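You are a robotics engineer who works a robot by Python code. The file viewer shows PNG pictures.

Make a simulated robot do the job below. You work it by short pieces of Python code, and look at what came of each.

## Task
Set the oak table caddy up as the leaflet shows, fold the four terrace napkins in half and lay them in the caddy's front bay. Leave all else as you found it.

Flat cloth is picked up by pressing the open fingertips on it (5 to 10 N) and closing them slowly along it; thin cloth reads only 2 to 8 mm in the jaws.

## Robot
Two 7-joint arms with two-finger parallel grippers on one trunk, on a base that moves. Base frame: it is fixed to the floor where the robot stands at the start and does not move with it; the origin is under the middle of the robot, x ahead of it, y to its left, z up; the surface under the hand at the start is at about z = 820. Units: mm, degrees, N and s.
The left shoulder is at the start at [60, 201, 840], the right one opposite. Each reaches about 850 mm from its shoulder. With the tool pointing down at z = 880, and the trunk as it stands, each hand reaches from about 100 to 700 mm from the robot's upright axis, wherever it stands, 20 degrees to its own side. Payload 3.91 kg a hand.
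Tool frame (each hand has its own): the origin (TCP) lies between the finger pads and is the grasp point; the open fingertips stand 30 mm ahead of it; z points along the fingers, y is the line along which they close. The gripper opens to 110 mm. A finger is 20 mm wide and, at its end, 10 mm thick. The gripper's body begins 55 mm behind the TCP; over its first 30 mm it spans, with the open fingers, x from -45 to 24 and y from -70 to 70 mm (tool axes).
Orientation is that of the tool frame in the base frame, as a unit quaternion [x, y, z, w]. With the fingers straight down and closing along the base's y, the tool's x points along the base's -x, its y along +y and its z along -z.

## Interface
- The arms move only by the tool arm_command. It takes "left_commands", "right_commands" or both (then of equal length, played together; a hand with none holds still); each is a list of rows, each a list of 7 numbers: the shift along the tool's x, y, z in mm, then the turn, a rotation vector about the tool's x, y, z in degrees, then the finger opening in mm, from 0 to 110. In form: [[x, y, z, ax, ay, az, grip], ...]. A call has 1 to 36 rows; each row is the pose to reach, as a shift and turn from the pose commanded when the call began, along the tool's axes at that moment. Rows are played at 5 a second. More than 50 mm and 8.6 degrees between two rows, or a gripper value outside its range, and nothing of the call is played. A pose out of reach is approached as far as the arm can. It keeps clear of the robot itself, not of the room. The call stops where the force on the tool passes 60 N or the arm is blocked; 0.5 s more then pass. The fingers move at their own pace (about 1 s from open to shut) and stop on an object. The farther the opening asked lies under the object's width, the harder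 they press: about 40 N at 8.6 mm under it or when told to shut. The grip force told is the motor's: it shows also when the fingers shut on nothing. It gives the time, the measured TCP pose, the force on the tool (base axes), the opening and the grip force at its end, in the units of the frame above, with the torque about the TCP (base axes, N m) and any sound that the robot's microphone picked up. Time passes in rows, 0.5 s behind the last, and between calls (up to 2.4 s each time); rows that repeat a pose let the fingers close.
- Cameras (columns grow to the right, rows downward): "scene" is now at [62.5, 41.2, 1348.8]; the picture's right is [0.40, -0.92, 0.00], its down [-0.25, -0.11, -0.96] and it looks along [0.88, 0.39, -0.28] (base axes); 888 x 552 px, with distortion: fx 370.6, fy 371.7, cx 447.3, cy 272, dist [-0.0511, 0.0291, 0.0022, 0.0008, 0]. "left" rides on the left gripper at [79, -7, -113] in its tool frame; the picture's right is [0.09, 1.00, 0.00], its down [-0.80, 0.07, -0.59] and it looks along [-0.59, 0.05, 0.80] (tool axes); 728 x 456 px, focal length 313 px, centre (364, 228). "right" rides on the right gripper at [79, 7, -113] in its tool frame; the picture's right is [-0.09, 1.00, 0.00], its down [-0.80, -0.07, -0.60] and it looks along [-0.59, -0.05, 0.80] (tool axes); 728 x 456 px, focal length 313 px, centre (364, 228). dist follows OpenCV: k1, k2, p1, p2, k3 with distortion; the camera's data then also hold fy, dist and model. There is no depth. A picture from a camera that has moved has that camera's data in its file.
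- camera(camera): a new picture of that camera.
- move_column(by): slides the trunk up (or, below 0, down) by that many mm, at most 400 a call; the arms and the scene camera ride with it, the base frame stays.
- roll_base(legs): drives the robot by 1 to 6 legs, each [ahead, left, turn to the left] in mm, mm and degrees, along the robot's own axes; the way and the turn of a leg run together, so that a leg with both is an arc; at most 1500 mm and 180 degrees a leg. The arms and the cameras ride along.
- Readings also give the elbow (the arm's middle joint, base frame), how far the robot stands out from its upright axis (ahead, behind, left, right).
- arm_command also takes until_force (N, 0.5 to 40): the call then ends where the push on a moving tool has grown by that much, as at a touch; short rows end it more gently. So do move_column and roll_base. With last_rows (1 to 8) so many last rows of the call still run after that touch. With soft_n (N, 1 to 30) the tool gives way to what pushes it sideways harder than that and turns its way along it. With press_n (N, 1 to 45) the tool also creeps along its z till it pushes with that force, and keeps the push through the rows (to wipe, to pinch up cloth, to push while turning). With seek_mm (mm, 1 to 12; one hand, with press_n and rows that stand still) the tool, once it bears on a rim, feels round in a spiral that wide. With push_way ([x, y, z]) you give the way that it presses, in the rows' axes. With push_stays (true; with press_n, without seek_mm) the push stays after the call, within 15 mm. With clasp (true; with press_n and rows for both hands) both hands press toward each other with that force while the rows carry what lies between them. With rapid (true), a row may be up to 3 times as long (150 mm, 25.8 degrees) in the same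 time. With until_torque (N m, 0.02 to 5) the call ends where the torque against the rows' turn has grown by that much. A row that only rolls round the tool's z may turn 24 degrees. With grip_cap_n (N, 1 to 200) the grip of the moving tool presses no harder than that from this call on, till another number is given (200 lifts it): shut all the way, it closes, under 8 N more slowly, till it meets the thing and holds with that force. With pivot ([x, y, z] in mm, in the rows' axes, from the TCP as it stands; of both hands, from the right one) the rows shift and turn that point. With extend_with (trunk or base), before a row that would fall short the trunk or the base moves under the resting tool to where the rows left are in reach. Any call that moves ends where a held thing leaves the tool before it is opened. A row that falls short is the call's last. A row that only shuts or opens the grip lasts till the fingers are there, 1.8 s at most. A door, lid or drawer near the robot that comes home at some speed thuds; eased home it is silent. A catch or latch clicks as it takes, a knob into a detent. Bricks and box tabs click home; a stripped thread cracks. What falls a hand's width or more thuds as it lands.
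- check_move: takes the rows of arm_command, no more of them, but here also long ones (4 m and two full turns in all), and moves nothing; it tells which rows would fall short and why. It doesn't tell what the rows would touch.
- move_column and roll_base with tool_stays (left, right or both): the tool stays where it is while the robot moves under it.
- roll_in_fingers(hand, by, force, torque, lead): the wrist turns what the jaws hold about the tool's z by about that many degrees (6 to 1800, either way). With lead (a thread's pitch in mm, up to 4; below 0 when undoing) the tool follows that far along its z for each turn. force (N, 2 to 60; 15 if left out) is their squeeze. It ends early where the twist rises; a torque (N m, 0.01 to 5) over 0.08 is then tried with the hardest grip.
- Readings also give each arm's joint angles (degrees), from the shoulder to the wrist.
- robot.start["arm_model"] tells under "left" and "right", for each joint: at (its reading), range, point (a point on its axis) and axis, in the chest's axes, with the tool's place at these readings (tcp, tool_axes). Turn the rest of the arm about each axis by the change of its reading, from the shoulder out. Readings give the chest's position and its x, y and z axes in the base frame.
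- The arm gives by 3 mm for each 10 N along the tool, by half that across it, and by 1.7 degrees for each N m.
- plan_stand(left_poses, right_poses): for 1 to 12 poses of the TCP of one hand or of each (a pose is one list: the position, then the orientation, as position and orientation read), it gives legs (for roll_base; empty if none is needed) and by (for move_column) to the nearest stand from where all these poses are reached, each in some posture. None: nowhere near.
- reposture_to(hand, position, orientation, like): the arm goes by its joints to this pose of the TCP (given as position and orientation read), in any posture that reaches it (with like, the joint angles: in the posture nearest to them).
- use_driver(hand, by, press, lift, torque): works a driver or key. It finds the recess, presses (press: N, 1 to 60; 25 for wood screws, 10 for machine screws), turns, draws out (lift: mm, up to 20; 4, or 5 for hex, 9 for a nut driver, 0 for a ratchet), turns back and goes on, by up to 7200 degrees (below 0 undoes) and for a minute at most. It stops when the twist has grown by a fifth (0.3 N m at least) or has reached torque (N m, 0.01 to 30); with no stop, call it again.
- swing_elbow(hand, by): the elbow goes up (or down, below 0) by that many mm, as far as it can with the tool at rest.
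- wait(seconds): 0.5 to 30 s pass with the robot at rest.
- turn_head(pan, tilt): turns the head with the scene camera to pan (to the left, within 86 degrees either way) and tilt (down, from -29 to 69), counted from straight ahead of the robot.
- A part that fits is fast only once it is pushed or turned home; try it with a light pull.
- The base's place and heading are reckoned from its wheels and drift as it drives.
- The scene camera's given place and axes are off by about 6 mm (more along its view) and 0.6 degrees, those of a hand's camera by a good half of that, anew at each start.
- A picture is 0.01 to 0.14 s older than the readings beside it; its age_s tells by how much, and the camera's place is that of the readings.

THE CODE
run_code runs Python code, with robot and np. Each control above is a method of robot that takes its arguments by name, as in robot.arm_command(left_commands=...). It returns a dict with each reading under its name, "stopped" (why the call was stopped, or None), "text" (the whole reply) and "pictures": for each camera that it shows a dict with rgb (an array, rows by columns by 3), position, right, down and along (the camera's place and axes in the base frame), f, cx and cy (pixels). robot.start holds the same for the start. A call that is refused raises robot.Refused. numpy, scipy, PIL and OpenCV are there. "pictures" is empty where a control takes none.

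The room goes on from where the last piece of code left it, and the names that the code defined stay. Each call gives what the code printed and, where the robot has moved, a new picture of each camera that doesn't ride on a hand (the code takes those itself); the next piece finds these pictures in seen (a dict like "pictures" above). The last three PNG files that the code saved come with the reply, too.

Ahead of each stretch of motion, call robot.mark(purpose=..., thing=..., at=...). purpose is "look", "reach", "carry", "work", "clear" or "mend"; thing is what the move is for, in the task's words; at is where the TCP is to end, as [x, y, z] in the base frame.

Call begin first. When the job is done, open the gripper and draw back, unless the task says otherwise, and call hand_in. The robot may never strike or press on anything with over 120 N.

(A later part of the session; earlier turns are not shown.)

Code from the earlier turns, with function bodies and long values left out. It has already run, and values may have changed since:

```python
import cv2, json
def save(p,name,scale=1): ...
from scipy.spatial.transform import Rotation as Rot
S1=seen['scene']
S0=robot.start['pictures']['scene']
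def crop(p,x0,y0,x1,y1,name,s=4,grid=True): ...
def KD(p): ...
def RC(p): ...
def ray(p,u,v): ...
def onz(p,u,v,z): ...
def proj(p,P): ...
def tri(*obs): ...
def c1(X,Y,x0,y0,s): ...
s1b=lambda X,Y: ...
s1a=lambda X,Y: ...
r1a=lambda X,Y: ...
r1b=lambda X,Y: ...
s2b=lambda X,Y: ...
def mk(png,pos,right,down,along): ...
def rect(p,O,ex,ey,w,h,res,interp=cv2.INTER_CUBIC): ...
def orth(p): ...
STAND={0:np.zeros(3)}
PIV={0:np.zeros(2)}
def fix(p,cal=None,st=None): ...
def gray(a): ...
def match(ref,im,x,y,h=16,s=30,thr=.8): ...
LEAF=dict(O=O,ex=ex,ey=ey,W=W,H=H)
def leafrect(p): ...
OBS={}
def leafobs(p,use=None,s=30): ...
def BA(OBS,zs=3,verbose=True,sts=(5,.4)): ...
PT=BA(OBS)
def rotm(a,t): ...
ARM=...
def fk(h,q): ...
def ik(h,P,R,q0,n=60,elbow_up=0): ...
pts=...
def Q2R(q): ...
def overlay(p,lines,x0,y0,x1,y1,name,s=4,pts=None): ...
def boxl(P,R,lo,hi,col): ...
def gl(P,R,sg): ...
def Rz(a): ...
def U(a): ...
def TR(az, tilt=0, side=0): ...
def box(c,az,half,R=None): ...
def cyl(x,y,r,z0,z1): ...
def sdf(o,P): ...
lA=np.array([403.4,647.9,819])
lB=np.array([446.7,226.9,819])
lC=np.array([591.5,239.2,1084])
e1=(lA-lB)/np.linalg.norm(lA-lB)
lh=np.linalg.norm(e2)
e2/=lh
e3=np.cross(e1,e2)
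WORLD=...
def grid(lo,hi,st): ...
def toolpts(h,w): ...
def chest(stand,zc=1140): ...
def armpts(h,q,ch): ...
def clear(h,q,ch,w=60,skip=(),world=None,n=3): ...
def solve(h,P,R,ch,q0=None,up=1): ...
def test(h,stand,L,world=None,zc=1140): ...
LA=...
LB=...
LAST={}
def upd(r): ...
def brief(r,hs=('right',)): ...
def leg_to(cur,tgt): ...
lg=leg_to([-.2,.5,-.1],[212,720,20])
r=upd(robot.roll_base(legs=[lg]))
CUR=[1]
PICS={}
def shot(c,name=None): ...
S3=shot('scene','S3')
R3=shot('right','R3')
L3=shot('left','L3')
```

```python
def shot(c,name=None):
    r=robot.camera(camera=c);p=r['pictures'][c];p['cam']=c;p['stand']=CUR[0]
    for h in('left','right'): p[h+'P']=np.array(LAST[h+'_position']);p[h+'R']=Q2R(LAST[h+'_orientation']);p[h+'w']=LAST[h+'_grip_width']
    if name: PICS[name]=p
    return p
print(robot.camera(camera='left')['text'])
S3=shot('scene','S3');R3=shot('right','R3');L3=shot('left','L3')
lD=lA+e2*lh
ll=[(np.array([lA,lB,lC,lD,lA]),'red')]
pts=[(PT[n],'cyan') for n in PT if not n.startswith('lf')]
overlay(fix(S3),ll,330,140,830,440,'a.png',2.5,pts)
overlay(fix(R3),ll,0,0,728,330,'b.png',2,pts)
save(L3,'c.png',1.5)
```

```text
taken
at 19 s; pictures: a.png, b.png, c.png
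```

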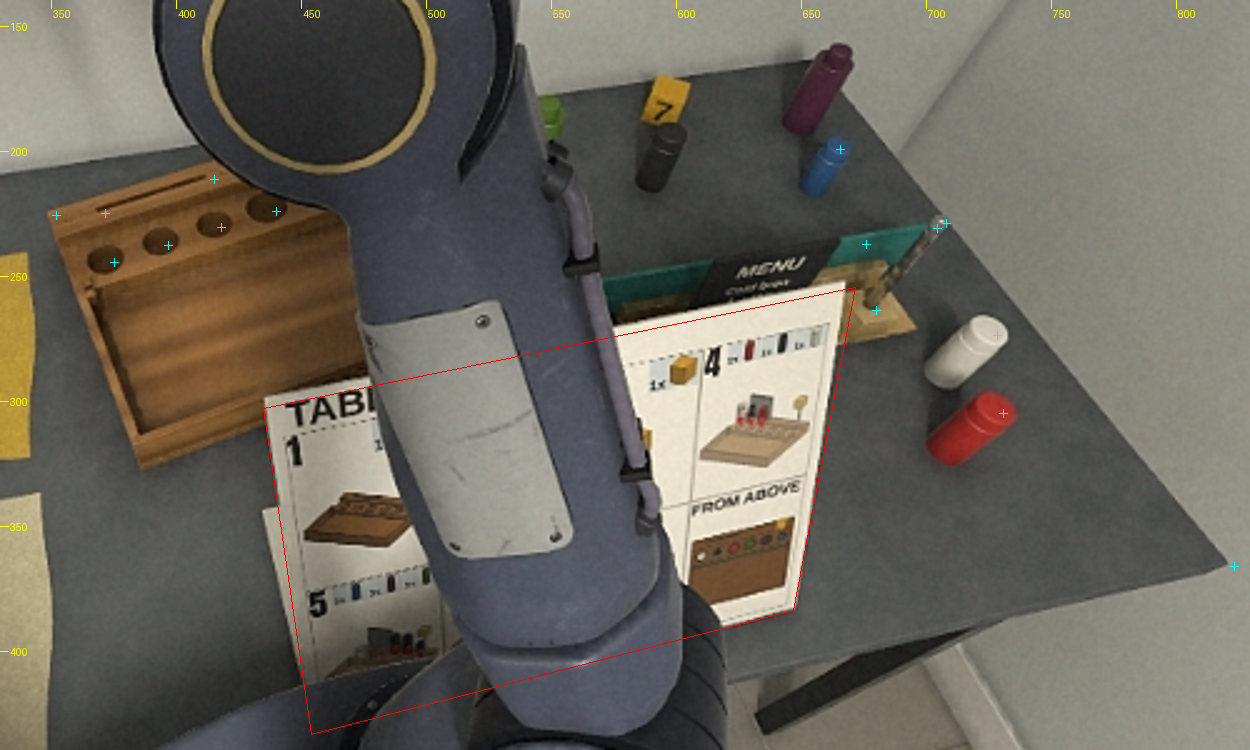

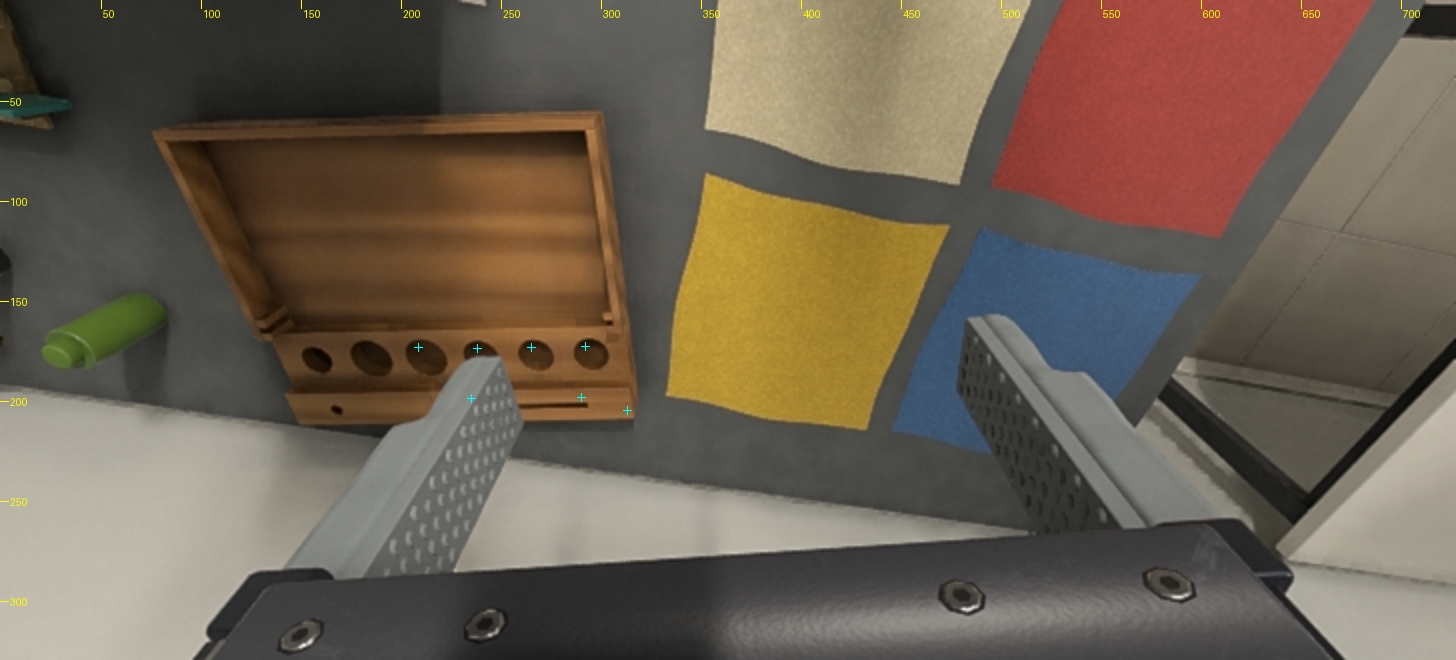

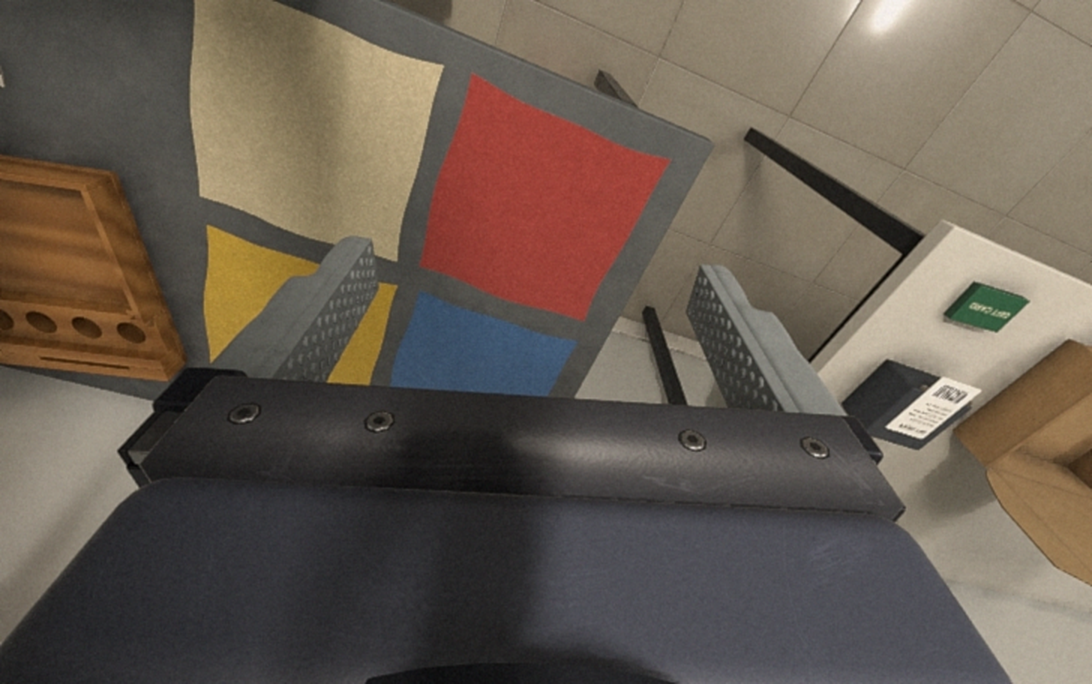

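```python
crop(R3,60,40,340,225,'a.png',5)
crop(S3,335,195,485,335,'b.png',7)
crop(S3,560,145,750,335,'c.png',6)
```

```text
at 19 s; pictures: a.png, b.png, c.png
```

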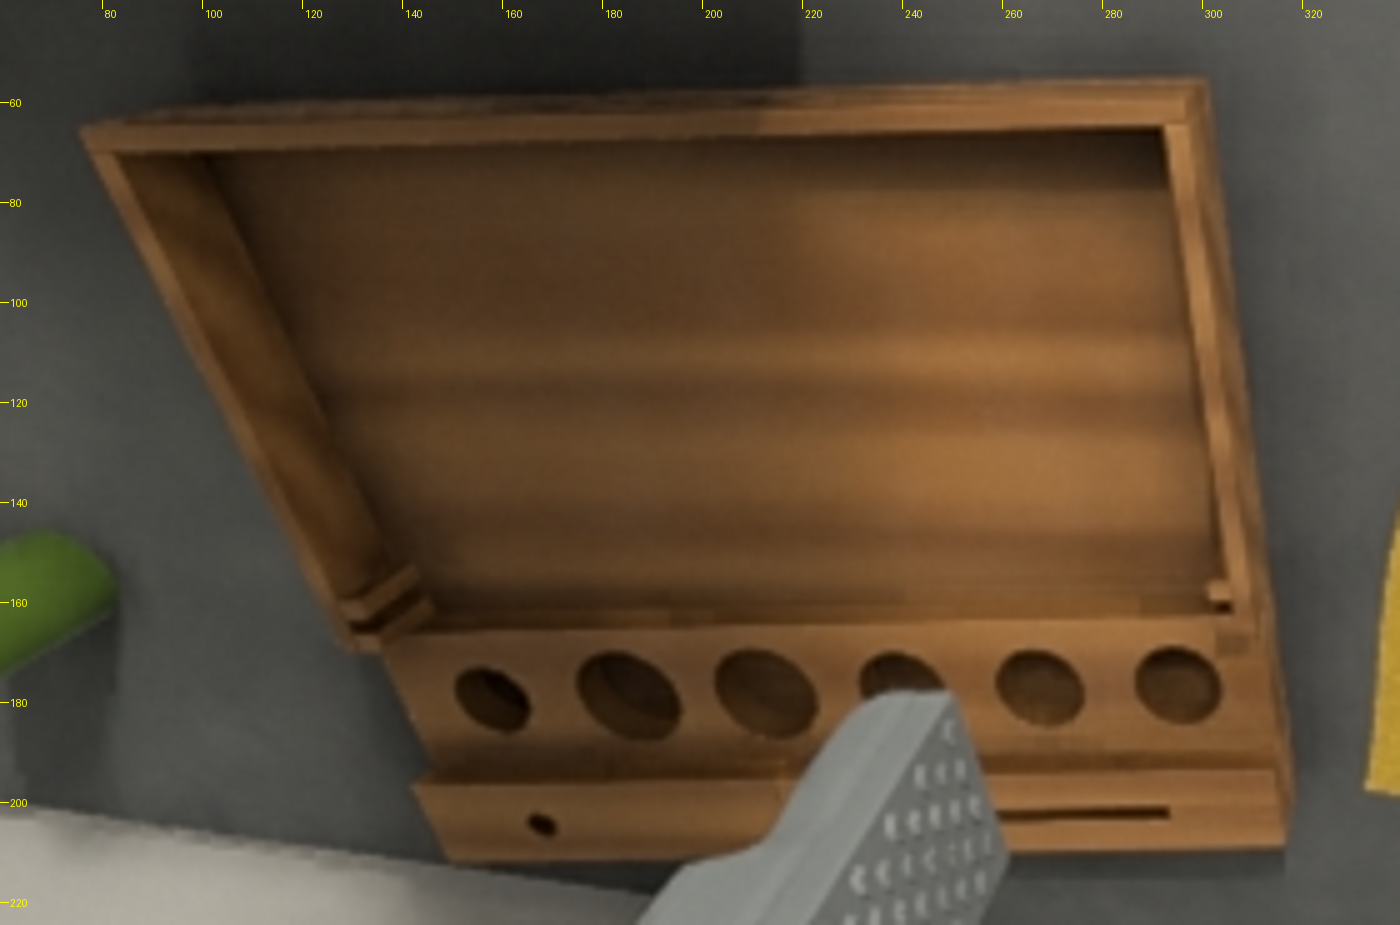

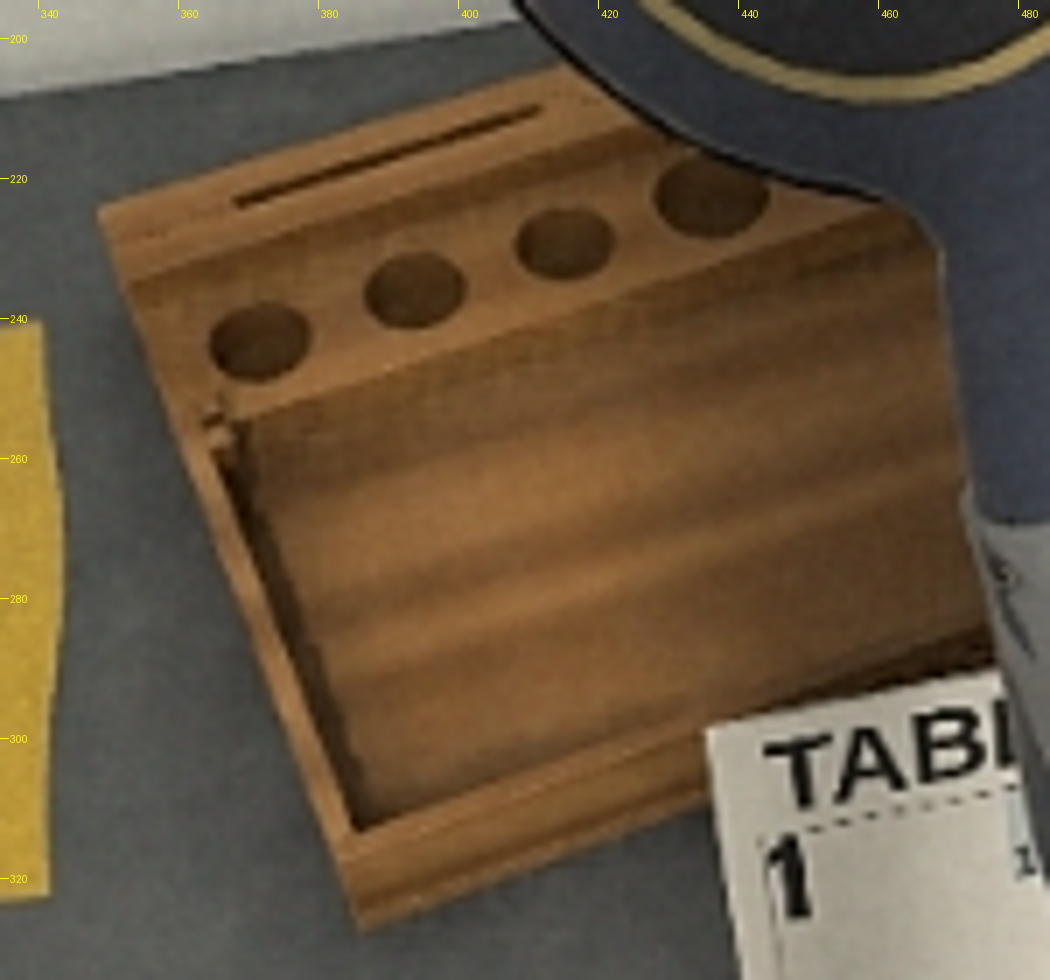

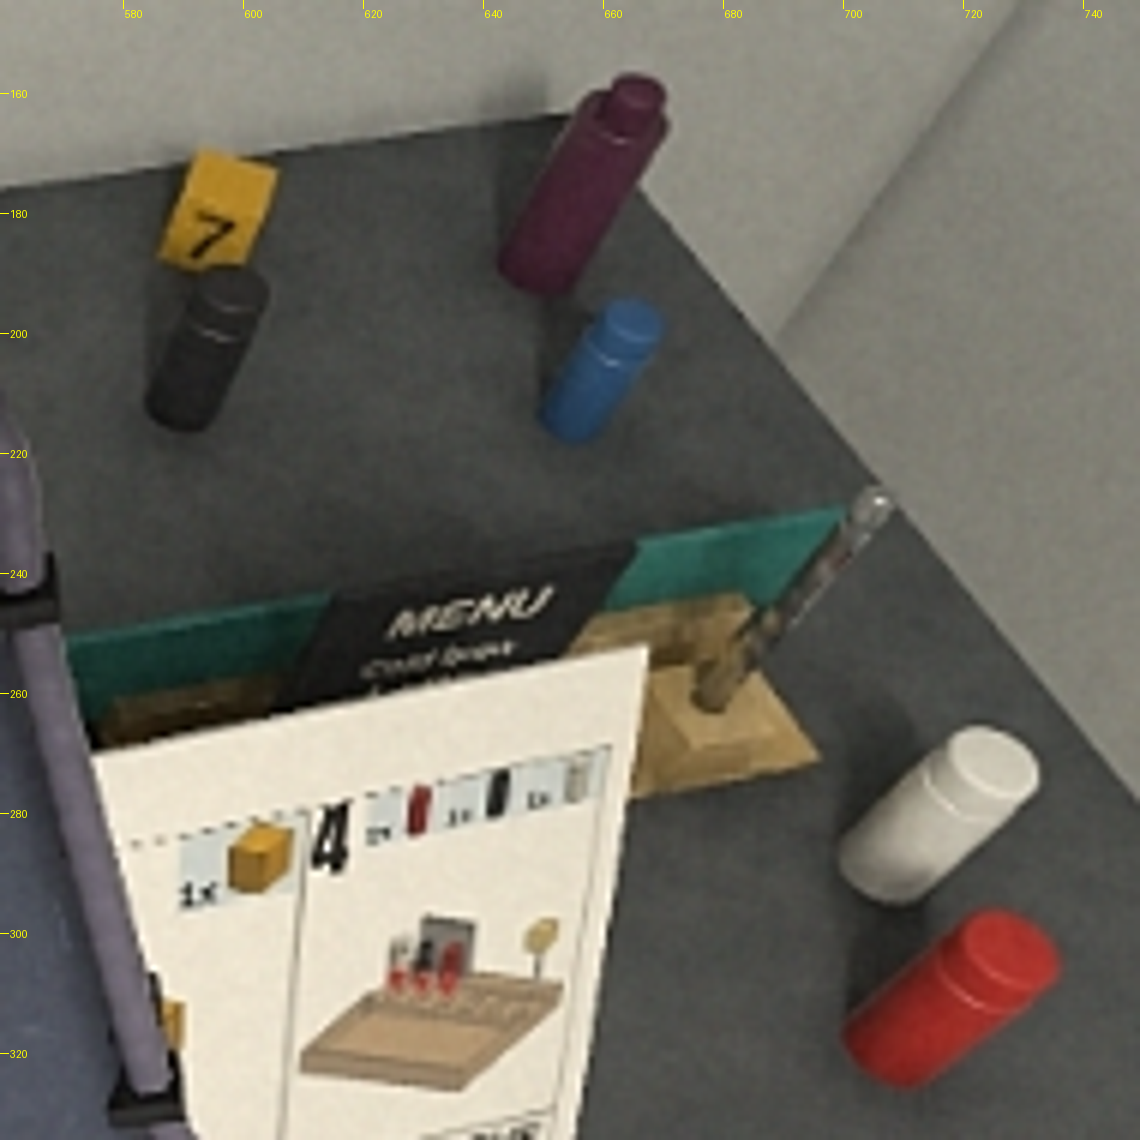

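```python
def cp(p,x0,y0,s): return lambda X,Y:(p,)+c1(X,Y,x0,y0,s)
r3=cp(R3,60,40,5);s3b=cp(S3,335,195,7);s3c=cp(S3,560,145,6);r3w=cp(R3,0,0,2);l3=cp(L3,0,0,1.5)
def add(n,*o): OBS.setdefault(n,[]).extend(o)
add('h1',r3(1178,686),s3b(260,342),l3(131,332));add('h2',r3(1040,688),s3b(415,290),l3(86,327));add('h3',s3b(564,244),l3(41,322));add('h4',r3(766,693),s3b(711,197))
add('h5',r3(629,696),s1b(706,201),s2b(353,91));add('h6',r3(492,699),s1b(793,212),s2b(418,87));add('hr',r3(542,825),s1b(795,144),s2b(403,31))
add('slotL',r3(1170,813),s3b(233,203),l3(126,367));add('slotR',s3b(542,109),l3(41,358));add('cornerBL',r3(1284,846),s3b(96,208))
add('cornerBR',r3(452,862),s1b(873,139),s2b(458,15));add('inFL',r3(1163,126),s3b(358,832));add('inFR',r3(111,153))
add('rodtop',s3c(877,500));add('rodbot',s3c(710,699));add('red',s3c(1011,947));add('white',s3c(994,760));add('blue',s3c(635,319))
add('black',s3c(237,286),s1a(433,256),s2b(762,96));add('purple',s3c(639,90),s1a(859,255),s2b(1028,33));add('green',s1a(235,113),s2b(609,14),r3w(57,352),(S0,493,324))
OBS['menuTR']=[s1a(391,403),s2b(757,197),s3c(641,541),r1b(562,620)];add('menuTL',s1a(153,332),s2b(590,187),s3c(335,586),(S0,480.5,354))
add('leafTR',(S0,471,329.5),(S1,492,220.5),s3c(649,645));add('leafTL',(S0,271.5,299.5),s3b(704,727))
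add('cubeA',s3c(199,149),s1a(514,218));add('cubeB',s3c(280,169),s1a(558,205));add('cubeC',s3c(260,219),s1a(599,239));add('cubeD',s3c(179,203),s1a(553,254))
add('z_tabFR',(S3,821,365.5));add('z_cr2',(S3,350,457));add('z_cr1',(S3,215,482),l3(444,65))
add('z_cr3',(S3,346,337),r3w(705,129),l3(200,197),(S1,312.5,216.3));add('z_cr4',(S3,234,356),r3w(960,185),l3(398,261))
add('z_ye1',(S3,341.5,323),r3w(706,173),l3(207,225));add('z_ye2',(S3,233,340),r3w(950,225),l3(397,286));add('z_ye3',(S3,341,240.5),r3w(666,395),(S1,362,169.3));add('z_ye4',(S3,246.5,253),r3w(867,430))
add('z_re1',(S3,197,490),l3(472,72),(S1,186,240));add('z_re2',(S3,43,523),l3(671,160),(S1,134,218));add('z_re3',(S3,219,360),r3w(991,186),l3(420,267));add('z_re4',(S3,100,380),r3w(1221,238),l3(586,321),(S1,199,178))
add('z_bl1',(S3,222,341),r3w(983,228),l3(421,292));add('z_bl2',(S3,104,363),r3w(1201,275),l3(578,341),(S1,206,172));add('z_bl3',(S3,236,257.5),r3w(892,430))
STAND[1]=np.array([3.,-4,0])
print(leafobs(S3,use=fix(S3,st=STAND[1]),s=10))
PT=BA(OBS)
for n in PT:
    if not n.startswith('lf'): print(n,PT[n])
```

```text
12
{'scene': [-2.96, 3.23, -5.71, -0.01, 0.5, 0.48], 'left': [3.46, 3.4, -2.18, -0.3, 0.25, -0.12], 'right': [-1.18, -0.01, 7.8, -0.25, 0.22, -0.33]} {1: [-3.19, -0.62, -0.14]} ztab 818.8
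rms [('s', 0.23), ('s', 0.34), ('s', 0.28), ('l', 0.48), ('r', 0.5), ('s', 1.08), ('r', 0.25), ('r', 0.38), ('l', 0.4)]
bad [('l', 'red', [-0.5, 2.1]), ('l', 'white', [-0.2, 2.2]), ('r', 'z_tabFR', [-0.9, -2.9]), ('s', 'cubeA', [-0.1, 5.6]), ('s', 'cubeC', [0.1, -7.0]), ('s', 'z_bl1', [-3.8, 2.6])]
h1 [878.2 793.9 851.2]
h2 [894.6 735.9 851.3]
h3 [911.1 678.6 851.2]
h4 [927.2 620.8 851.2]
slotL [930.5 799.  870.4]
slotR [966.8 683.1 867.9]
cornerBL [936.3 852.4 868.9]
rodtop [719.6  32.1 979.8]
rodbot [717.7  31.6 852.8]
menuTR [706.9 135.9 984.4]
divTR [783.4 -52.2 888.7]
red [570.   12.9 895.5]
white [649.2 -29.  895.3]
blue [907.6 -13.  884.5]
z_tabFR [ 434.  -176.4  818. ]
z_cr2 [385.6 849.7 818.8]
z_cr1 [ 372.5 1099.5  818.8]
h5 [944.  562.7 851.1]
h6 [960.8 504.6 850.6]
hr [1009.4  529.1  868.6]
cornerBR [1043.   485.8  866.6]
inFL [658.7 763.8 868. ]
black [939.6 171.7 895.8]
purple [1013.2  -45.6  929.3]
green [965.5 311.7 930. ]
menuTL [701.3 256.6 982. ]
leafTR [ 595.2  240.4 1082.6]
leafTL [ 552.6  659.9 1084.2]
cubeA [1039.   144.2  870.5]
cubeB [1018.2  119.6  896.7]
cubeC [1066.2   92.7  846.1]
cubeD [1086.7  118.4  813.9]
z_cr3 [639.2 862.7 818.8]
z_cr4 [ 623.5 1112.5  818.4]
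z_ye1 [675.9 872.5 819.2]
z_ye2 [ 661.7 1121.   818.9]
z_ye3 [926.8 883.5 819.3]
z_ye4 [ 914.8 1134.4  819. ]
z_re1 [ 365.  1129.6  819.1]
z_re2 [ 353.  1377.3  818.7]
z_re3 [ 617.5 1142.7  819. ]
z_re4 [ 603.5 1392.2  818.4]
z_bl1 [ 657.3 1154.1  818.7]
z_bl2 [ 641.4 1398.8  818.8]
z_bl3 [ 905.7 1162.4  818.8]
at 19 s; pictures: none, as the robot has not moved
```

```python
for n in ('cubeA','cubeB','cubeC','cubeD','z_bl1'): OBS.pop(n,None)
from scipy.spatial.transform import Slerp
from scipy.ndimage import gaussian_filter1d
def W2C(P,k=None):
    k=CUR[0] if k is None else k;st=STAND[k];pv=np.r_[PIV[k],0]
    return Rz(-st[2])@(np.array(P,float)-pv-np.r_[st[:2],0])+pv
def C2W(P,k=None):
    k=CUR[0] if k is None else k;st=STAND[k];pv=np.r_[PIV[k],0]
    return Rz(st[2])@(np.array(P,float)-pv)+pv+np.r_[st[:2],0]
def WR(): return Rz(STAND[CUR[0]][2])
def pose(h): return C2W(LAST[h+'_position']),WR()@Q2R(LAST[h+'_orientation'])   # world frame
def chnow(): return C2W(LAST['chest position']),WR()@np.array(LAST['chest axes']).T
def FW(p): return fix(p,st=STAND[p['stand']])
def path(P0,R0,g0,wps,v=42,w=7.5,blend=1.0,n=None,ease=True):
    # wps: (P,R,grip) or (P,R,grip,speed in mm per row); returns poses, one per row
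    Ps=[np.array(P0,float)];Rs=[R0];gs=[g0];T=[0]
    for wp in wps:
        P=np.array(wp[0],float);R=Rs[-1] if wp[1] is None else wp[1];g=gs[-1] if wp[2] is None else wp[2];vv=wp[3] if len(wp)>3 else v
        dt=max(np.linalg.norm(P-Ps[-1])/vv,np.degrees(Rot.from_matrix(Rs[-1].T@R).magnitude())/w,.05)
        Ps.append(P);Rs.append(R);gs.append(g);T.append(T[-1]+dt)
    T=np.array(T);ts=np.linspace(0,T[-1],401);dt=ts[1]
    X=np.array([np.interp(ts,T,np.array(Ps)[:,i]) for i in range(3)]).T
    Q=Slerp(T,Rot.from_matrix(Rs))(np.clip(ts,0,T[-1])).as_quat()
    for i in range(1,len(Q)):
        if Q[i]@Q[i-1]<0: Q[i]*=-1
    Y=np.c_[X,Q]
    if blend and len(wps)>1:
        E=np.vstack([2*Y[0]-Y[:0:-1],Y,2*Y[-1]-Y[-2::-1]]);Y=gaussian_filter1d(E,min(blend/dt,90),axis=0,mode='nearest')[400:801]
    N=n or int(np.ceil(T[-1]+(1.5 if ease and T[-1]>1.5 else 0)))
    sp=np.ones(N)
    if ease and N>=4: sp[0]=.5;sp[-1]=.35;sp[-2]=.7
    s=np.cumsum(sp)/sp.sum()*T[-1];out=[]
    for t in s:
        y=np.array([np.interp(t,ts,Y[:,i]) for i in range(7)]);out.append((y[:3],Rot.from_quat(y[3:]).as_matrix(),float(np.interp(t,T,gs))))
    return out
def torows(P0,R0,poses): return [[*map(float,R0.T@(P-P0)),*map(float,Rot.from_matrix(R0.T@R).as_rotvec(degrees=True)),float(np.clip(g,0,110))] for P,R,g in poses]
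GRIP={'left':110.,'right':110.}
def sim(h,poses,skip=(),held=None,ch=None,q=None,show=True,wd=None):
    ch=ch or chnow();q=np.array(LAST[h+'_joint angles']) if q is None else q;worst={};em=0;qs=[]
    for i,(P,R,g) in enumerate(poses):
        q,e=ik(h,ch[1].T@(P-ch[0]),ch[1].T@R,q,n=25);em=max(em,e);qs.append(q)
        cl=clear(h,q,ch,wd or max(g,10),skip,n=6)
        if held is not None:
            cl+=[(round(float(sdf(o,held@R.T+P).min())),'held',on) for on,o in WORLD.items() if on not in skip]
        for d,k,on in cl:
            if (k,on) not in worst or d<worst[k,on][0]: worst[k,on]=(d,i)
    if show: print(h,len(poses),'rows; ik err %.1f'%em,'q end',np.round(q).astype(int),'min j4 %.0f min|j6| %.0f'%(min(a[3] for a in qs),min(abs(a[5]) for a in qs)),sorted([(d,i,k,on) for (k,on),(d,i) in worst.items()])[:6])
    return q
def plan(h,wps,skip=(),held=None,check=True,wd=None,**kw):
    P0,R0=pose(h);ps=path(P0,R0,GRIP[h],wps,**kw);rows=torows(P0,R0,ps)
    if check:
        sim(h,ps,skip,held,wd=wd)
        if len(rows)<=36: print('  check:',robot.check_move(**{h+'_commands':rows})['text'][:400])
    return rows
def run(h,rows,quiet=False,**kw):
    r=upd(robot.arm_command(**{h+'_commands':rows},**kw));GRIP[h]=rows[-1][6]
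    if not quiet: brief(r,(h,));print('  world',pose(h)[0],'elbow',r[h+'_elbow'])
    return r
def mark(purpose,thing,P): robot.mark(purpose=purpose,thing=thing,at=[float(a) for a in W2C(P)])
PT=BA(OBS,verbose=False)
F3=FW(S3);F1=FW(S1)
print('cube',[onz(F1,*c1(X,Y,470,160,5),860)[:2] for X,Y in [(514,218),(558,205),(599,239),(553,254)]],[onz(F3,*c1(X,Y,560,145,6),860)[:2] for X,Y in [(199,149),(280,169),(266,215),(184,196)]])
lA=np.array([407,648.5,819]);lB=np.array([449.5,228.5,819]);lC=PT['leafTR'];lD=PT['leafTL']
e1=(lA-lB)/np.linalg.norm(lA-lB);e2=(lC-lB);e2-=e1*(e2@e1);lh=np.linalg.norm(e2);e2/=lh;e3=np.cross(e1,e2)
WORLD.update(leaflet=box((lA+lB)/2+e2*lh/2,0,[213,lh/2+1,4],np.array([e1,e2,e3]).T),card=box([704,196,906],3,[3,61,78]),green=cyl(965,312,21,818,931),purple=cyl(1013,-46,22,818,931),
 caddy=box([845,628,835],16,[146,191,17]),tier=box([973,664,843],16,[17,191,26]))
test('right',(232,870,20),[('cardpick',[704,196,945],TR(-87,0),30,['card']),('cardup',[704,196,1080],TR(-87,0),30,['card']),('cardplace',[948.6,741,1000],TR(-74,0),30,[]),('cardplace',[948.6,741,1040],TR(-74,0),30,[]),('cardplace',[948.6,741,950],TR(-74,0),30,[])],zc=1143)
test('right',(245,860,20),[('cardpick',[704,196,945],TR(-87,0),30,['card']),('cardup',[704,196,1080],TR(-87,0),30,['card']),('cardplace',[948.6,741,1000],TR(-74,0),30,[]),('cardplace',[948.6,741,1040],TR(-74,0),30,[]),('cardplace',[948.6,741,950],TR(-74,0),30,[])],zc=1143)
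```

```text
cube [array([1047.4,  145.2]), array([1074.4,  124.3]), array([1052.8,   92.6]), array([1023.8,  114. ])] [array([1075.1,  127. ]), array([1055.6,   91.5]), array([1023.6,  111.6]), array([1041.8,  147.3])]
stand (232, 870, 20) shoulder [ 357.7  701.2 1143.1]
cardpick  [ 66  53 -24  39  16  71  26] err 0 [(11, 'body', 'card'), (36, 'wrist', 'card'), (39, 'fing', 'divider')]
cardup    [ 65  45 -32  29  20  89  26] err 0 [(72, 'body', 'leaflet'), (83, 'fing', 'leaflet'), (105, 'upper', 'leaflet')]
cardplace [  5  58 -22  47  -1  71  78] err 0 [(87, 'upper', 'leaflet'), (101, 'fing', 'tier'), (118, 'fing', 'caddy')]
cardplace [  4  55 -22  45  -1  76  78] err 0 [(93, 'upper', 'leaflet'), (141, 'fing', 'tier'), (150, 'body', 'wall')]
cardplace [  7  62 -21  49  -1  66  78] err 0 [(51, 'fing', 'tier'), (68, 'fing', 'caddy'), (77, 'upper', 'leaflet')]
stand (245, 860, 20) shoulder [ 370.7  691.2 1143.1]
cardpick  [ 66  49 -24  47  15  67  25] err 0 [(11, 'body', 'card'), (36, 'wrist', 'card'), (39, 'fing', 'divider')]
cardup    [ 63  41 -31  39  17  84  25] err 0 [(72, 'body', 'leaflet'), (83, 'fing', 'leaflet'), (104, 'upper', 'leaflet')]
cardplace [  3  56 -22  52  -1  69  80] err 0 [(84, 'upper', 'leaflet'), (101, 'fing', 'tier'), (118, 'fing', 'caddy')]
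cardplace [  1  53 -23  50  -2  74  80] err 0 [(90, 'upper', 'leaflet'), (141, 'fing', 'tier'), (150, 'body', 'wall')]
cardplace [  5  60 -21  54  -1  63  79] err 0 [(51, 'fing', 'tier'), (68, 'fing', 'caddy'), (75, 'upper', 'leaflet')]
at 19 s; pictures: none, as the robot has not moved
```

```python
def newstand():
    k=CUR[0];n=max(STAND)+1;pv=np.array(LAST['robot x, y, heading'][:2]);w=C2W(np.r_[pv,0],k)
    PIV[n]=pv;STAND[n]=np.r_[w[:2]-pv,STAND[k][2]];CUR[0]=n
def base_w():
    b=LAST['robot x, y, heading'];w=C2W([b[0],b[1],0]);return [w[0],w[1],b[2]+STAND[CUR[0]][2]]
def drive(*tg,hs=('right',)):
    cur=base_w();legs=[]
    for t in tg: legs.append(leg_to(cur,t));cur=t
    print(np.round(legs))
    r=upd(robot.roll_base(legs=legs));brief(r,hs);newstand();print('base world',np.round(base_w(),1));return r
mark("reach","menu card",[650,1060,1358])
drive([175,848,19.7],[245,870,19.7])
```

```text
[[ 25. 158.   0.]
 [ 73.  -3.   0.]]
t 21.9 stopped: None base [246.5, 872.9, 19.6] chest z 1143.4
  right [652.9, 1059.9, 1358.5] [-0.173, 0.985, -0.001, -0.001] F [0.1, -0.5, -0.2] T [0.08, 0.01, 0.0] w 110.0 0.0 q [-41.9, 41.7, 5.9, 37.2, -19.4, 115.1, 40.5]
   stops so far : 1
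base world [243.6 872.2  19.4]
at 22 s; pictures: scene
```

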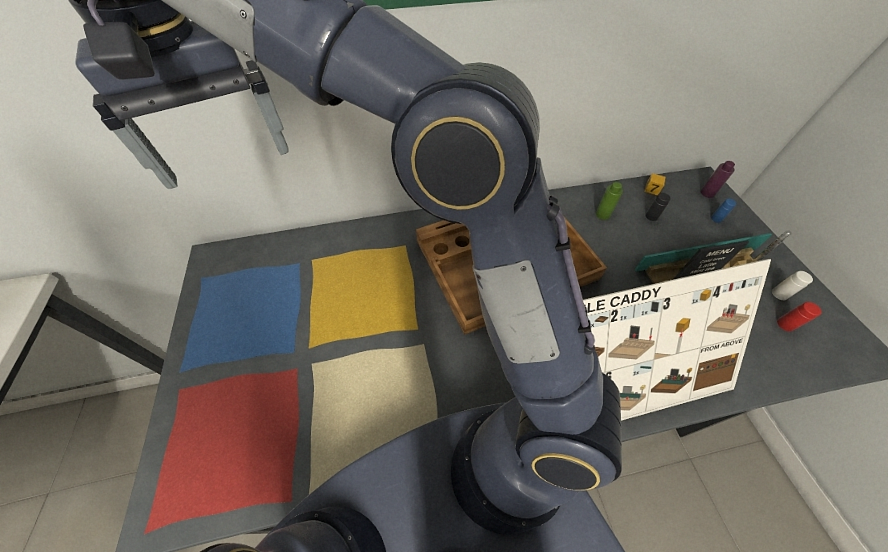

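```python
def track(p,names,half=22,srch=14,thr=.88,dry=False):
    F=FW(p);n=[]
    for nm in names:
        if nm not in PT: continue
        X=PT[nm];d=X-F['position'];dist=np.linalg.norm(d)
        if d@F['along']<.5*dist: continue
        u,v=proj(F,X)[0];Hh,Ww=p['rgb'].shape[:2]
        if not(8<u<Ww-8 and 8<v<Hh-8): continue
        a,b=(np.array([1.,0,0]),np.array([0,1.,0])) if not nm.startswith('lf') else (LEAF['ex'],LEAF['ey'])
        res=.8;best=None
        im,uv=rect(F,X-(a+b)*(half+srch),a,b,2*(half+srch)+res,2*(half+srch)+res,res)
        for q,uq,vq in OBS[nm]:
            if q is p: best=None;break
            G=FW(q);o,dd=ray(G,uq,vq);nn=np.cross(a,b);Xq=o+dd*((X-o)@nn)/(dd@nn)
            T=rect(G,Xq-(a+b)*half,a,b,2*half+res,2*half+res,res)[0]
            m=cv2.matchTemplate(cv2.GaussianBlur(im,(0,0),1.2),cv2.GaussianBlur(T,(0,0),1.2),cv2.TM_CCOEFF_NORMED);_,vv,_,(i,j)=cv2.minMaxLoc(m)
            if i in(0,m.shape[1]-1) or j in (0,m.shape[0]-1) or vv<thr: continue
            dx=.5*(m[j,i-1]-m[j,i+1])/(m[j,i-1]-2*vv+m[j,i+1]);dy=.5*(m[j-1,i]-m[j+1,i])/(m[j-1,i]-2*vv+m[j+1,i])
            Y=X+a*((i+dx)*res-srch)+b*((j+dy)*res-srch)
            if best is None or vv>best[0]: best=(vv,Y)
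        if best:
            u,v=proj(F,best[1])[0]
            if not dry: add(nm,(p,float(u),float(v)))
            n.append((nm,np.round(best[1]-X,1).tolist()))
    return n
S4=shot('scene','S4');R4=shot('right','R4');L4=shot('left','L4')
NAP=[n for n in PT if n.startswith('z_')];CAD=['h1','h2','h3','h4','h5','h6','hr','slotL','slotR','cornerBL','cornerBR','inFL'];LF=[n for n in PT if n.startswith('lf')]
for p in (S4,R4,L4): print(track(p,NAP+CAD+LF))
PT=BA(OBS)
for n in CAD+['menuTL','menuTR']: print(n,PT[n])
```

```text
[('z_cr1', [4.2, 4.5, 0.0]), ('z_cr3', [-1.3, 3.4, 0.0]), ('z_cr4', [-0.2, 3.6, 0.0]), ('z_ye1', [-0.1, 3.5, 0.0]), ('z_ye2', [-1.4, 2.7, 0.0]), ('z_ye3', [-0.6, 2.3, 0.0]), ('z_ye4', [-2.6, 1.9, 0.0]), ('z_re2', [0.4, 1.8, 0.0]), ('z_re3', [-0.8, 2.8, 0.0]), ('z_re4', [-0.9, 3.8, 0.0]), ('z_bl2', [0.2, 4.1, 0.0]), ('z_bl3', [-0.9, 4.5, 0.0]), ('h1', [-0.6, 2.3, 0.0]), ('h2', [0.2, 3.5, 0.0]), ('slotL', [-0.3, 4.5, 0.0]), ('cornerBL', [-2.2, 3.6, 0.0]), ('lf3', [-0.2, 3.6, 0.2]), ('lf4', [-0.2, 3.5, 0.3]), ('lf5', [-0.4, 3.0, -0.3]), ('lf6', [-0.3, 3.1, -0.1]), ('lf8', [-0.4, 2.3, -0.3]), ('lf9', [-0.1, 4.6, 0.6]), ('lf10', [-0.4, 3.4, -0.1]), ('lf11', [-0.2, 4.2, 0.4]), ('lf12', [-0.5, 2.4, -0.5]), ('lf13', [-0.4, 2.4, -0.3]), ('lf14', [-0.4, 2.8, -0.2]), ('lf16', [-0.6, 2.9, -0.5]), ('lf17', [-0.3, 2.5, -0.1]), ('lf18', [-0.6, 1.7, -0.9]), ('lf23', [-0.0, 5.3, 0.8]), ('lf24', [-0.4, 2.4, -0.2]), ('lf25', [-0.3, 3.7, 0.1]), ('lf32', [-0.1, 4.3, 0.5]), ('lf34', [-0.6, 3.3, -0.5]), ('lf35', [-0.6, 2.2, -0.7]), ('lf38', [0.1, 5.0, 0.9]), ('lf15', [-0.4, 2.6, -0.2])]
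[('z_cr4', [1.0, 3.1, 0.0]), ('z_ye1', [1.4, 3.3, 0.0]), ('z_ye2', [-0.4, 2.5, 0.0]), ('z_ye3', [0.6, 2.0, 0.0]), ('z_ye4', [-1.3, 2.0, 0.0]), ('z_re3', [0.3, 2.1, 0.0]), ('z_re4', [-0.2, 2.9, 0.0]), ('z_bl2', [1.0, 3.0, 0.0]), ('z_bl3', [-0.1, 3.9, 0.0]), ('h1', [0.9, 2.0, 0.0]), ('h2', [1.3, 3.2, 0.0]), ('h3', [-0.0, 3.0, 0.0]), ('h4', [-0.2, 3.1, 0.0]), ('h5', [-0.3, 3.0, 0.0]), ('h6', [-0.2, 2.5, 0.0]), ('hr', [0.3, 2.6, 0.0]), ('slotL', [1.1, 4.3, 0.0])]
[('z_cr3', [0.7, 2.9, 0.0]), ('z_cr4', [1.4, 3.0, 0.0]), ('z_ye1', [1.1, 2.4, 0.0]), ('z_ye2', [-0.7, 2.7, 0.0]), ('z_ye3', [0.4, 2.7, 0.0]), ('z_re2', [-0.6, 3.8, 0.0]), ('z_re3', [0.8, 2.1, 0.0]), ('z_re4', [-0.2, 2.6, 0.0]), ('z_bl2', [0.8, 2.9, 0.0]), ('cornerBL', [-1.4, 5.8, 0.0])]
{'scene': [-3.57, 2.72, -5.55, 0.0, 0.5, 0.5], 'left': [3.98, 2.53, -2.51, -0.19, 0.26, -0.13], 'right': [-0.24, 0.13, 7.36, -0.27, 0.24, -0.31]} {1: [-3.74, -0.82, -0.15], 2: [-3.3, -4.27, -0.12]} ztab 819.3
rms [('s', 0.23), ('s', 0.31), ('s', 0.27), ('l', 0.49), ('s', 0.3), ('r', 0.5), ('s', 0.39), ('r', 0.28), ('r', 0.34), ('l', 0.55), ('r', 0.17), ('l', 0.26)]
bad [('l', 'red', [-0.5, 2.1]), ('l', 'white', [-0.1, 2.2]), ('s', 'z_cr1', [0.4, 2.1]), ('r', 'z_tabFR', [-0.9, -2.8])]
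h1 [877.4 793.9 851.8]
h2 [894.2 736.3 851.7]
h3 [910.3 678.9 851.7]
h4 [926.3 621.1 851.8]
h5 [942.9 563.  851.8]
h6 [959.4 504.8 851.6]
hr [1008.3  529.3  869.4]
slotL [930.6 800.1 870. ]
slotR [966.  683.2 868.5]
cornerBL [936.2 853.4 868.1]
cornerBR [1041.8  486.1  867.3]
inFL [657.6 764.1 869.5]
menuTL [701.  257.1 982.5]
menuTR [706.5 136.6 985. ]
at 22 s; pictures: none, as the robot has not moved
```

```python
cm=(PT['menuTL']+PT['menuTR'])/2;d=PT['menuTR']-PT['menuTL'];caz=np.degrees(np.arctan2(d[1],d[0]));print(cm,caz)
rows=plan('right',[([780,640,1270],TR(-35),70),([715,270,1150],TR(-80),40),([cm[0],cm[1],1045],TR(caz),30)],blend=1.8)
```

```text
[703.7 196.9 983.8] -87.376248933909
right 25 rows; ik err 0.1 q end [ 62  45 -35  38  22  81  23] min j4 38 min|j6| 81 [(33, 24, 'fing', 'card'), (51, 24, 'body', 'leaflet'), (77, 22, 'fing', 'leaflet'), (96, 24, 'wrist', 'leaflet'), (97, 24, 'upper', 'leaflet'), (111, 24, 'body', 'card')]
  check: every row is in reach
at 22 s; pictures: scene
```

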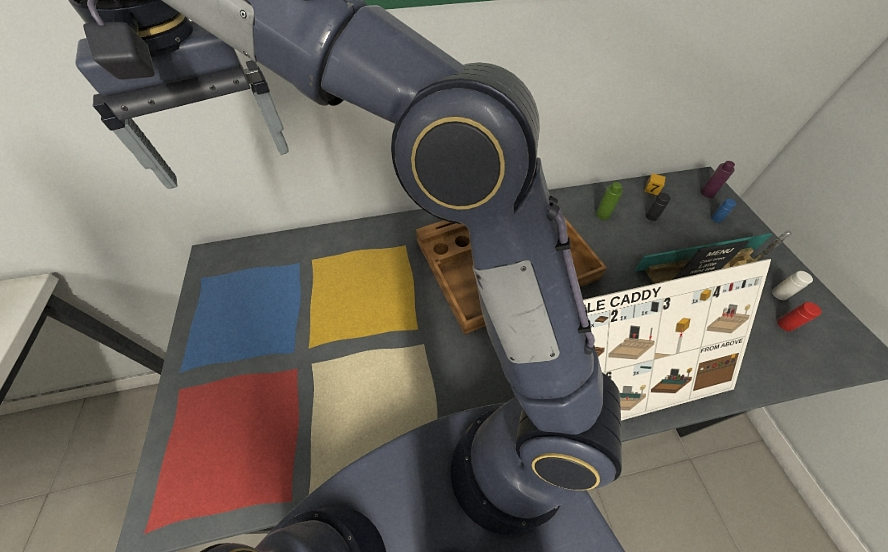

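```python
mark("reach","menu card",[cm[0],cm[1],1045])
rows=plan('right',[([775,640,1260],TR(-38),70)],check=False)
run('right',rows);R5=shot('right','R5')
ch=chnow();print(clear('right',np.array(LAST['right_joint angles']),ch))
if LAST['stopped'] is None and LAST['right_elbow'][2]>1300:
    rows=plan('right',[([715,270,1150],TR(-80),40),([cm[0],cm[1],1045],TR(caz),30)],blend=1.5)
    run('right',rows);R6=shot('right','R6');save(R6,'b.png',1.8)
save(R5,'a.png',1.8)
```

```text
t 25.5 stopped: None base [246.5, 872.9, 19.6] chest z 1143.4
  right [777.8, 644.2, 1261.0] [0.324, 0.946, 0.001, -0.001] F [-0.1, -0.3, -0.1] T [0.04, -0.01, 0.0] w 71.0 0.0 q [-3.8, 10.0, -18.6, 73.6, -16.0, 91.7, 42.0]
   right joints allow a turn about the tool's z of : [130.0, -220.0]
   stops so far : 1
  world [ 774.   638.8 1261. ] elbow [466.0, 621.0, 1458.0]
[(127, 'upper', 'leaflet'), (233, 'fing', 'leaflet'), (263, 'upper', 'table')]
right 14 rows; ik err 0.0 q end [ 62  45 -36  39  22  81  23] min j4 39 min|j6| 81 [(33, 13, 'fing', 'card'), (51, 13, 'body', 'leaflet'), (77, 11, 'fing', 'leaflet'), (96, 13, 'wrist', 'leaflet'), (97, 13, 'upper', 'leaflet'), (111, 13, 'body', 'card')]
  check: every row is in reach
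t 29.3 stopped: None base [246.5, 872.9, 19.6] chest z 1143.4
  right [709.0, 201.5, 1045.8] [0.692, 0.722, 0.001, 0.002] F [-0.1, -0.4, -0.1] T [0.06, 0.0, 0.01] w 30.0 0.1 q [62.2, 44.2, -34.2, 39.0, 21.5, 81.0, 23.7]
   right joints allow a turn about the tool's z of : [150.0, -210.0]
   stops so far : 1
  world [ 704.3  196.2 1045.8] elbow [571.0, 479.0, 1300.0]
at 29 s; pictures: scene, b.png, a.png
```

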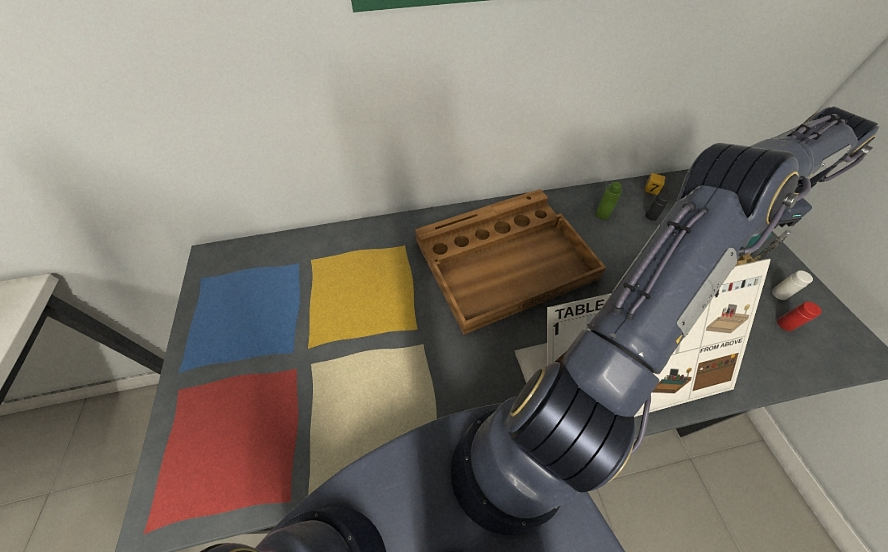

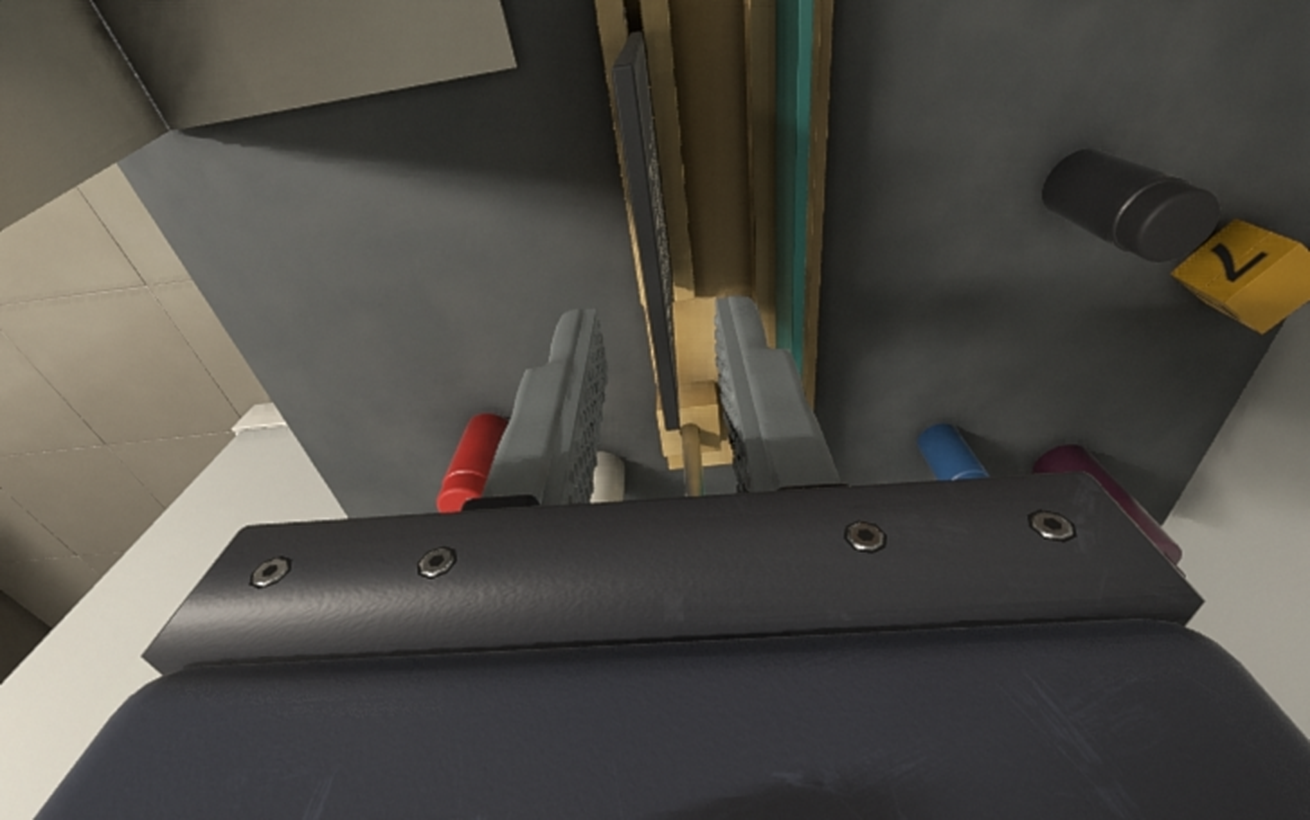

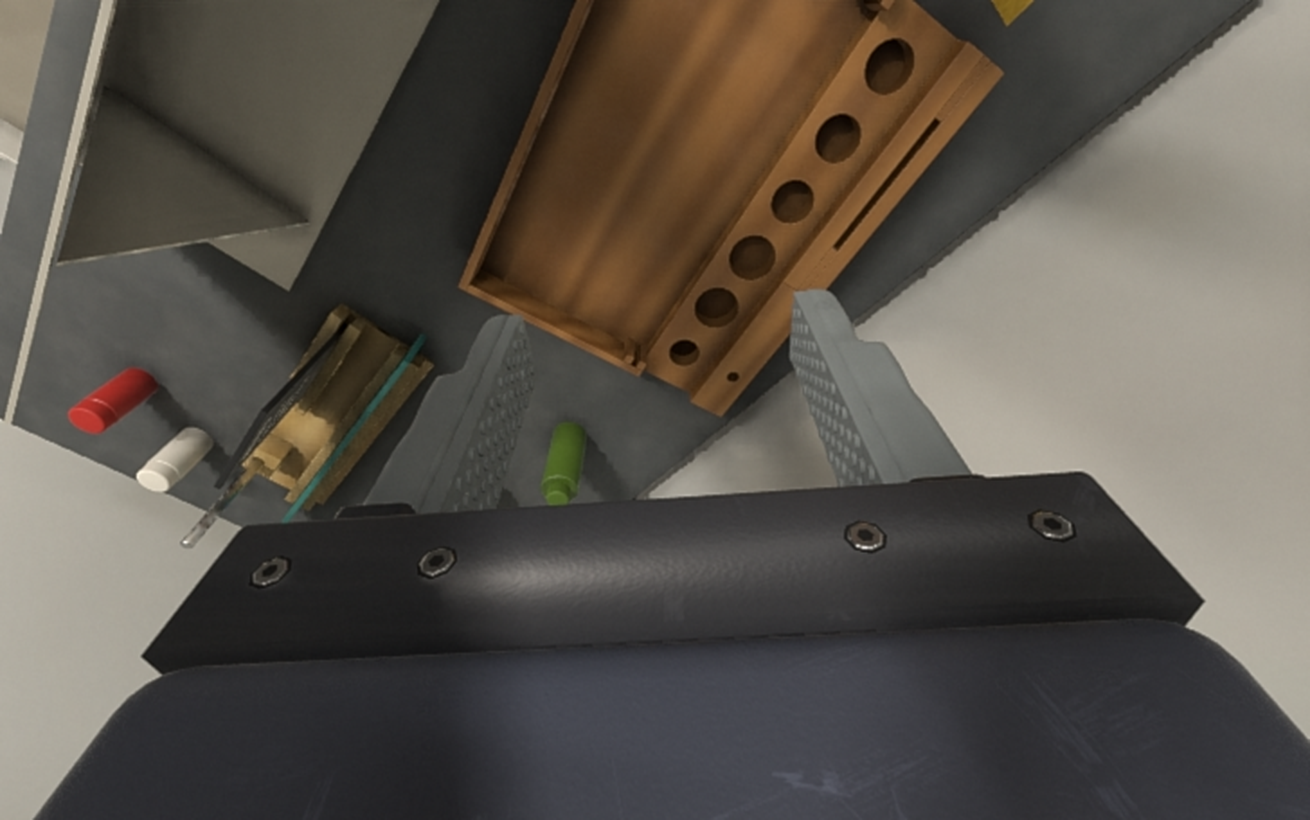

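```python
S5=shot('scene','S5')
for p in (S5,R5): print(track(p,NAP+CAD))
r5=cp(R5,0,0,1.8);r6=cp(R6,0,0,1.8)
add('inFR',r5(473,284));add('rodtop',r5(187,541));add('green',r5(557,498));add('red',r5(87,418));add('white',r5(153,479));add('black',r6(1182,226))
PT=BA(OBS)
def wpose(p,h='right'): return C2W(p[h+'P'],p['stand']),Rz(STAND[p['stand']][2])@p[h+'R']
def fl(p,h='right'):
    P,R=wpose(p,h);w=p[h+'w']/2
    return [(np.array([[10,s*w,-10],[10,s*w,30],[-10,s*w,30],[-10,s*w,-10]])@R.T+P,'red') for s in(1,-1)]+[(np.array([[10,s*w,30],[10,s*(w+10),30],[10,s*(w+10),5]])@R.T+P,'red') for s in(1,-1)]
overlay(FW(R6),fl(R6)+[(np.array([PT['menuTL']-[0,0,154],PT['menuTL'],PT['menuTR']]),'cyan')],280,0,480,280,'a.png',4.5)
overlay(FW(R3),fl(R3),180,140,560,280,'b.png',3.7)
crop(R5,80,150,260,320,'c.png',6)
```

```text
[('z_cr1', [2.7, 1.2, 0.0]), ('z_cr3', [-0.7, 0.4, 0.0]), ('z_cr4', [-0.3, 0.4, 0.0]), ('z_ye1', [-0.3, 0.3, 0.0]), ('z_ye2', [-0.4, -0.1, 0.0]), ('z_ye3', [-0.6, -0.0, 0.0]), ('z_ye4', [-0.7, 0.1, 0.0]), ('z_re2', [0.6, -1.1, 0.0]), ('z_re3', [-0.6, 0.1, 0.0]), ('z_re4', [-0.6, 0.8, 0.0]), ('z_bl2', [0.4, 0.8, 0.0]), ('z_bl3', [-0.5, 1.0, 0.0]), ('h1', [-0.4, 0.6, 0.0]), ('h2', [-0.8, 0.2, 0.0]), ('h3', [-0.6, 1.0, 0.0]), ('h4', [-0.8, 0.1, 0.0]), ('h5', [-0.5, 0.3, 0.0]), ('h6', [-0.7, -0.1, 0.0]), ('hr', [-0.9, 0.5, 0.0]), ('slotL', [-0.3, 1.8, 0.0]), ('slotR', [-0.3, 0.9, 0.0]), ('cornerBL', [-1.4, 0.2, 0.0])]
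[('h1', [-1.4, 0.5, 0.0]), ('h2', [-1.1, 0.9, 0.0]), ('h3', [-0.7, 1.0, 0.0]), ('h4', [-1.0, 0.8, 0.0]), ('h5', [-0.6, 1.4, 0.0]), ('h6', [-0.5, 1.2, 0.0]), ('hr', [-0.6, 1.0, 0.0]), ('slotL', [-0.3, 1.5, 0.0]), ('slotR', [-1.2, 2.5, 0.0]), ('cornerBL', [-1.5, -0.1, 0.0])]
{'scene': [-4.31, 2.44, -5.27, -0.02, 0.53, 0.53], 'left': [4.95, 2.46, -2.29, -0.16, 0.23, -0.08], 'right': [0.76, 0.52, 7.41, -0.24, 0.2, -0.24]} {1: [-4.41, -0.73, -0.15], 2: [-4.17, -4.24, -0.12]} ztab 819.4
rms [('s', 0.27), ('s', 0.35), ('s', 0.29), ('l', 0.48), ('s', 0.25), ('r', 0.51), ('s', 0.43), ('r', 0.22), ('r', 0.31), ('l', 0.64), ('r', 0.2), ('s', 0.27), ('r', 0.53), ('l', 0.35), ('r', 0.31)]
bad [('l', 'red', [-0.1, 2.0]), ('l', 'white', [0.1, 2.1]), ('r', 'z_tabFR', [-0.9, -2.9]), ('l', 'slotL', [2.0, 0.4])]
at 29 s; pictures: a.png, b.png, c.png
```

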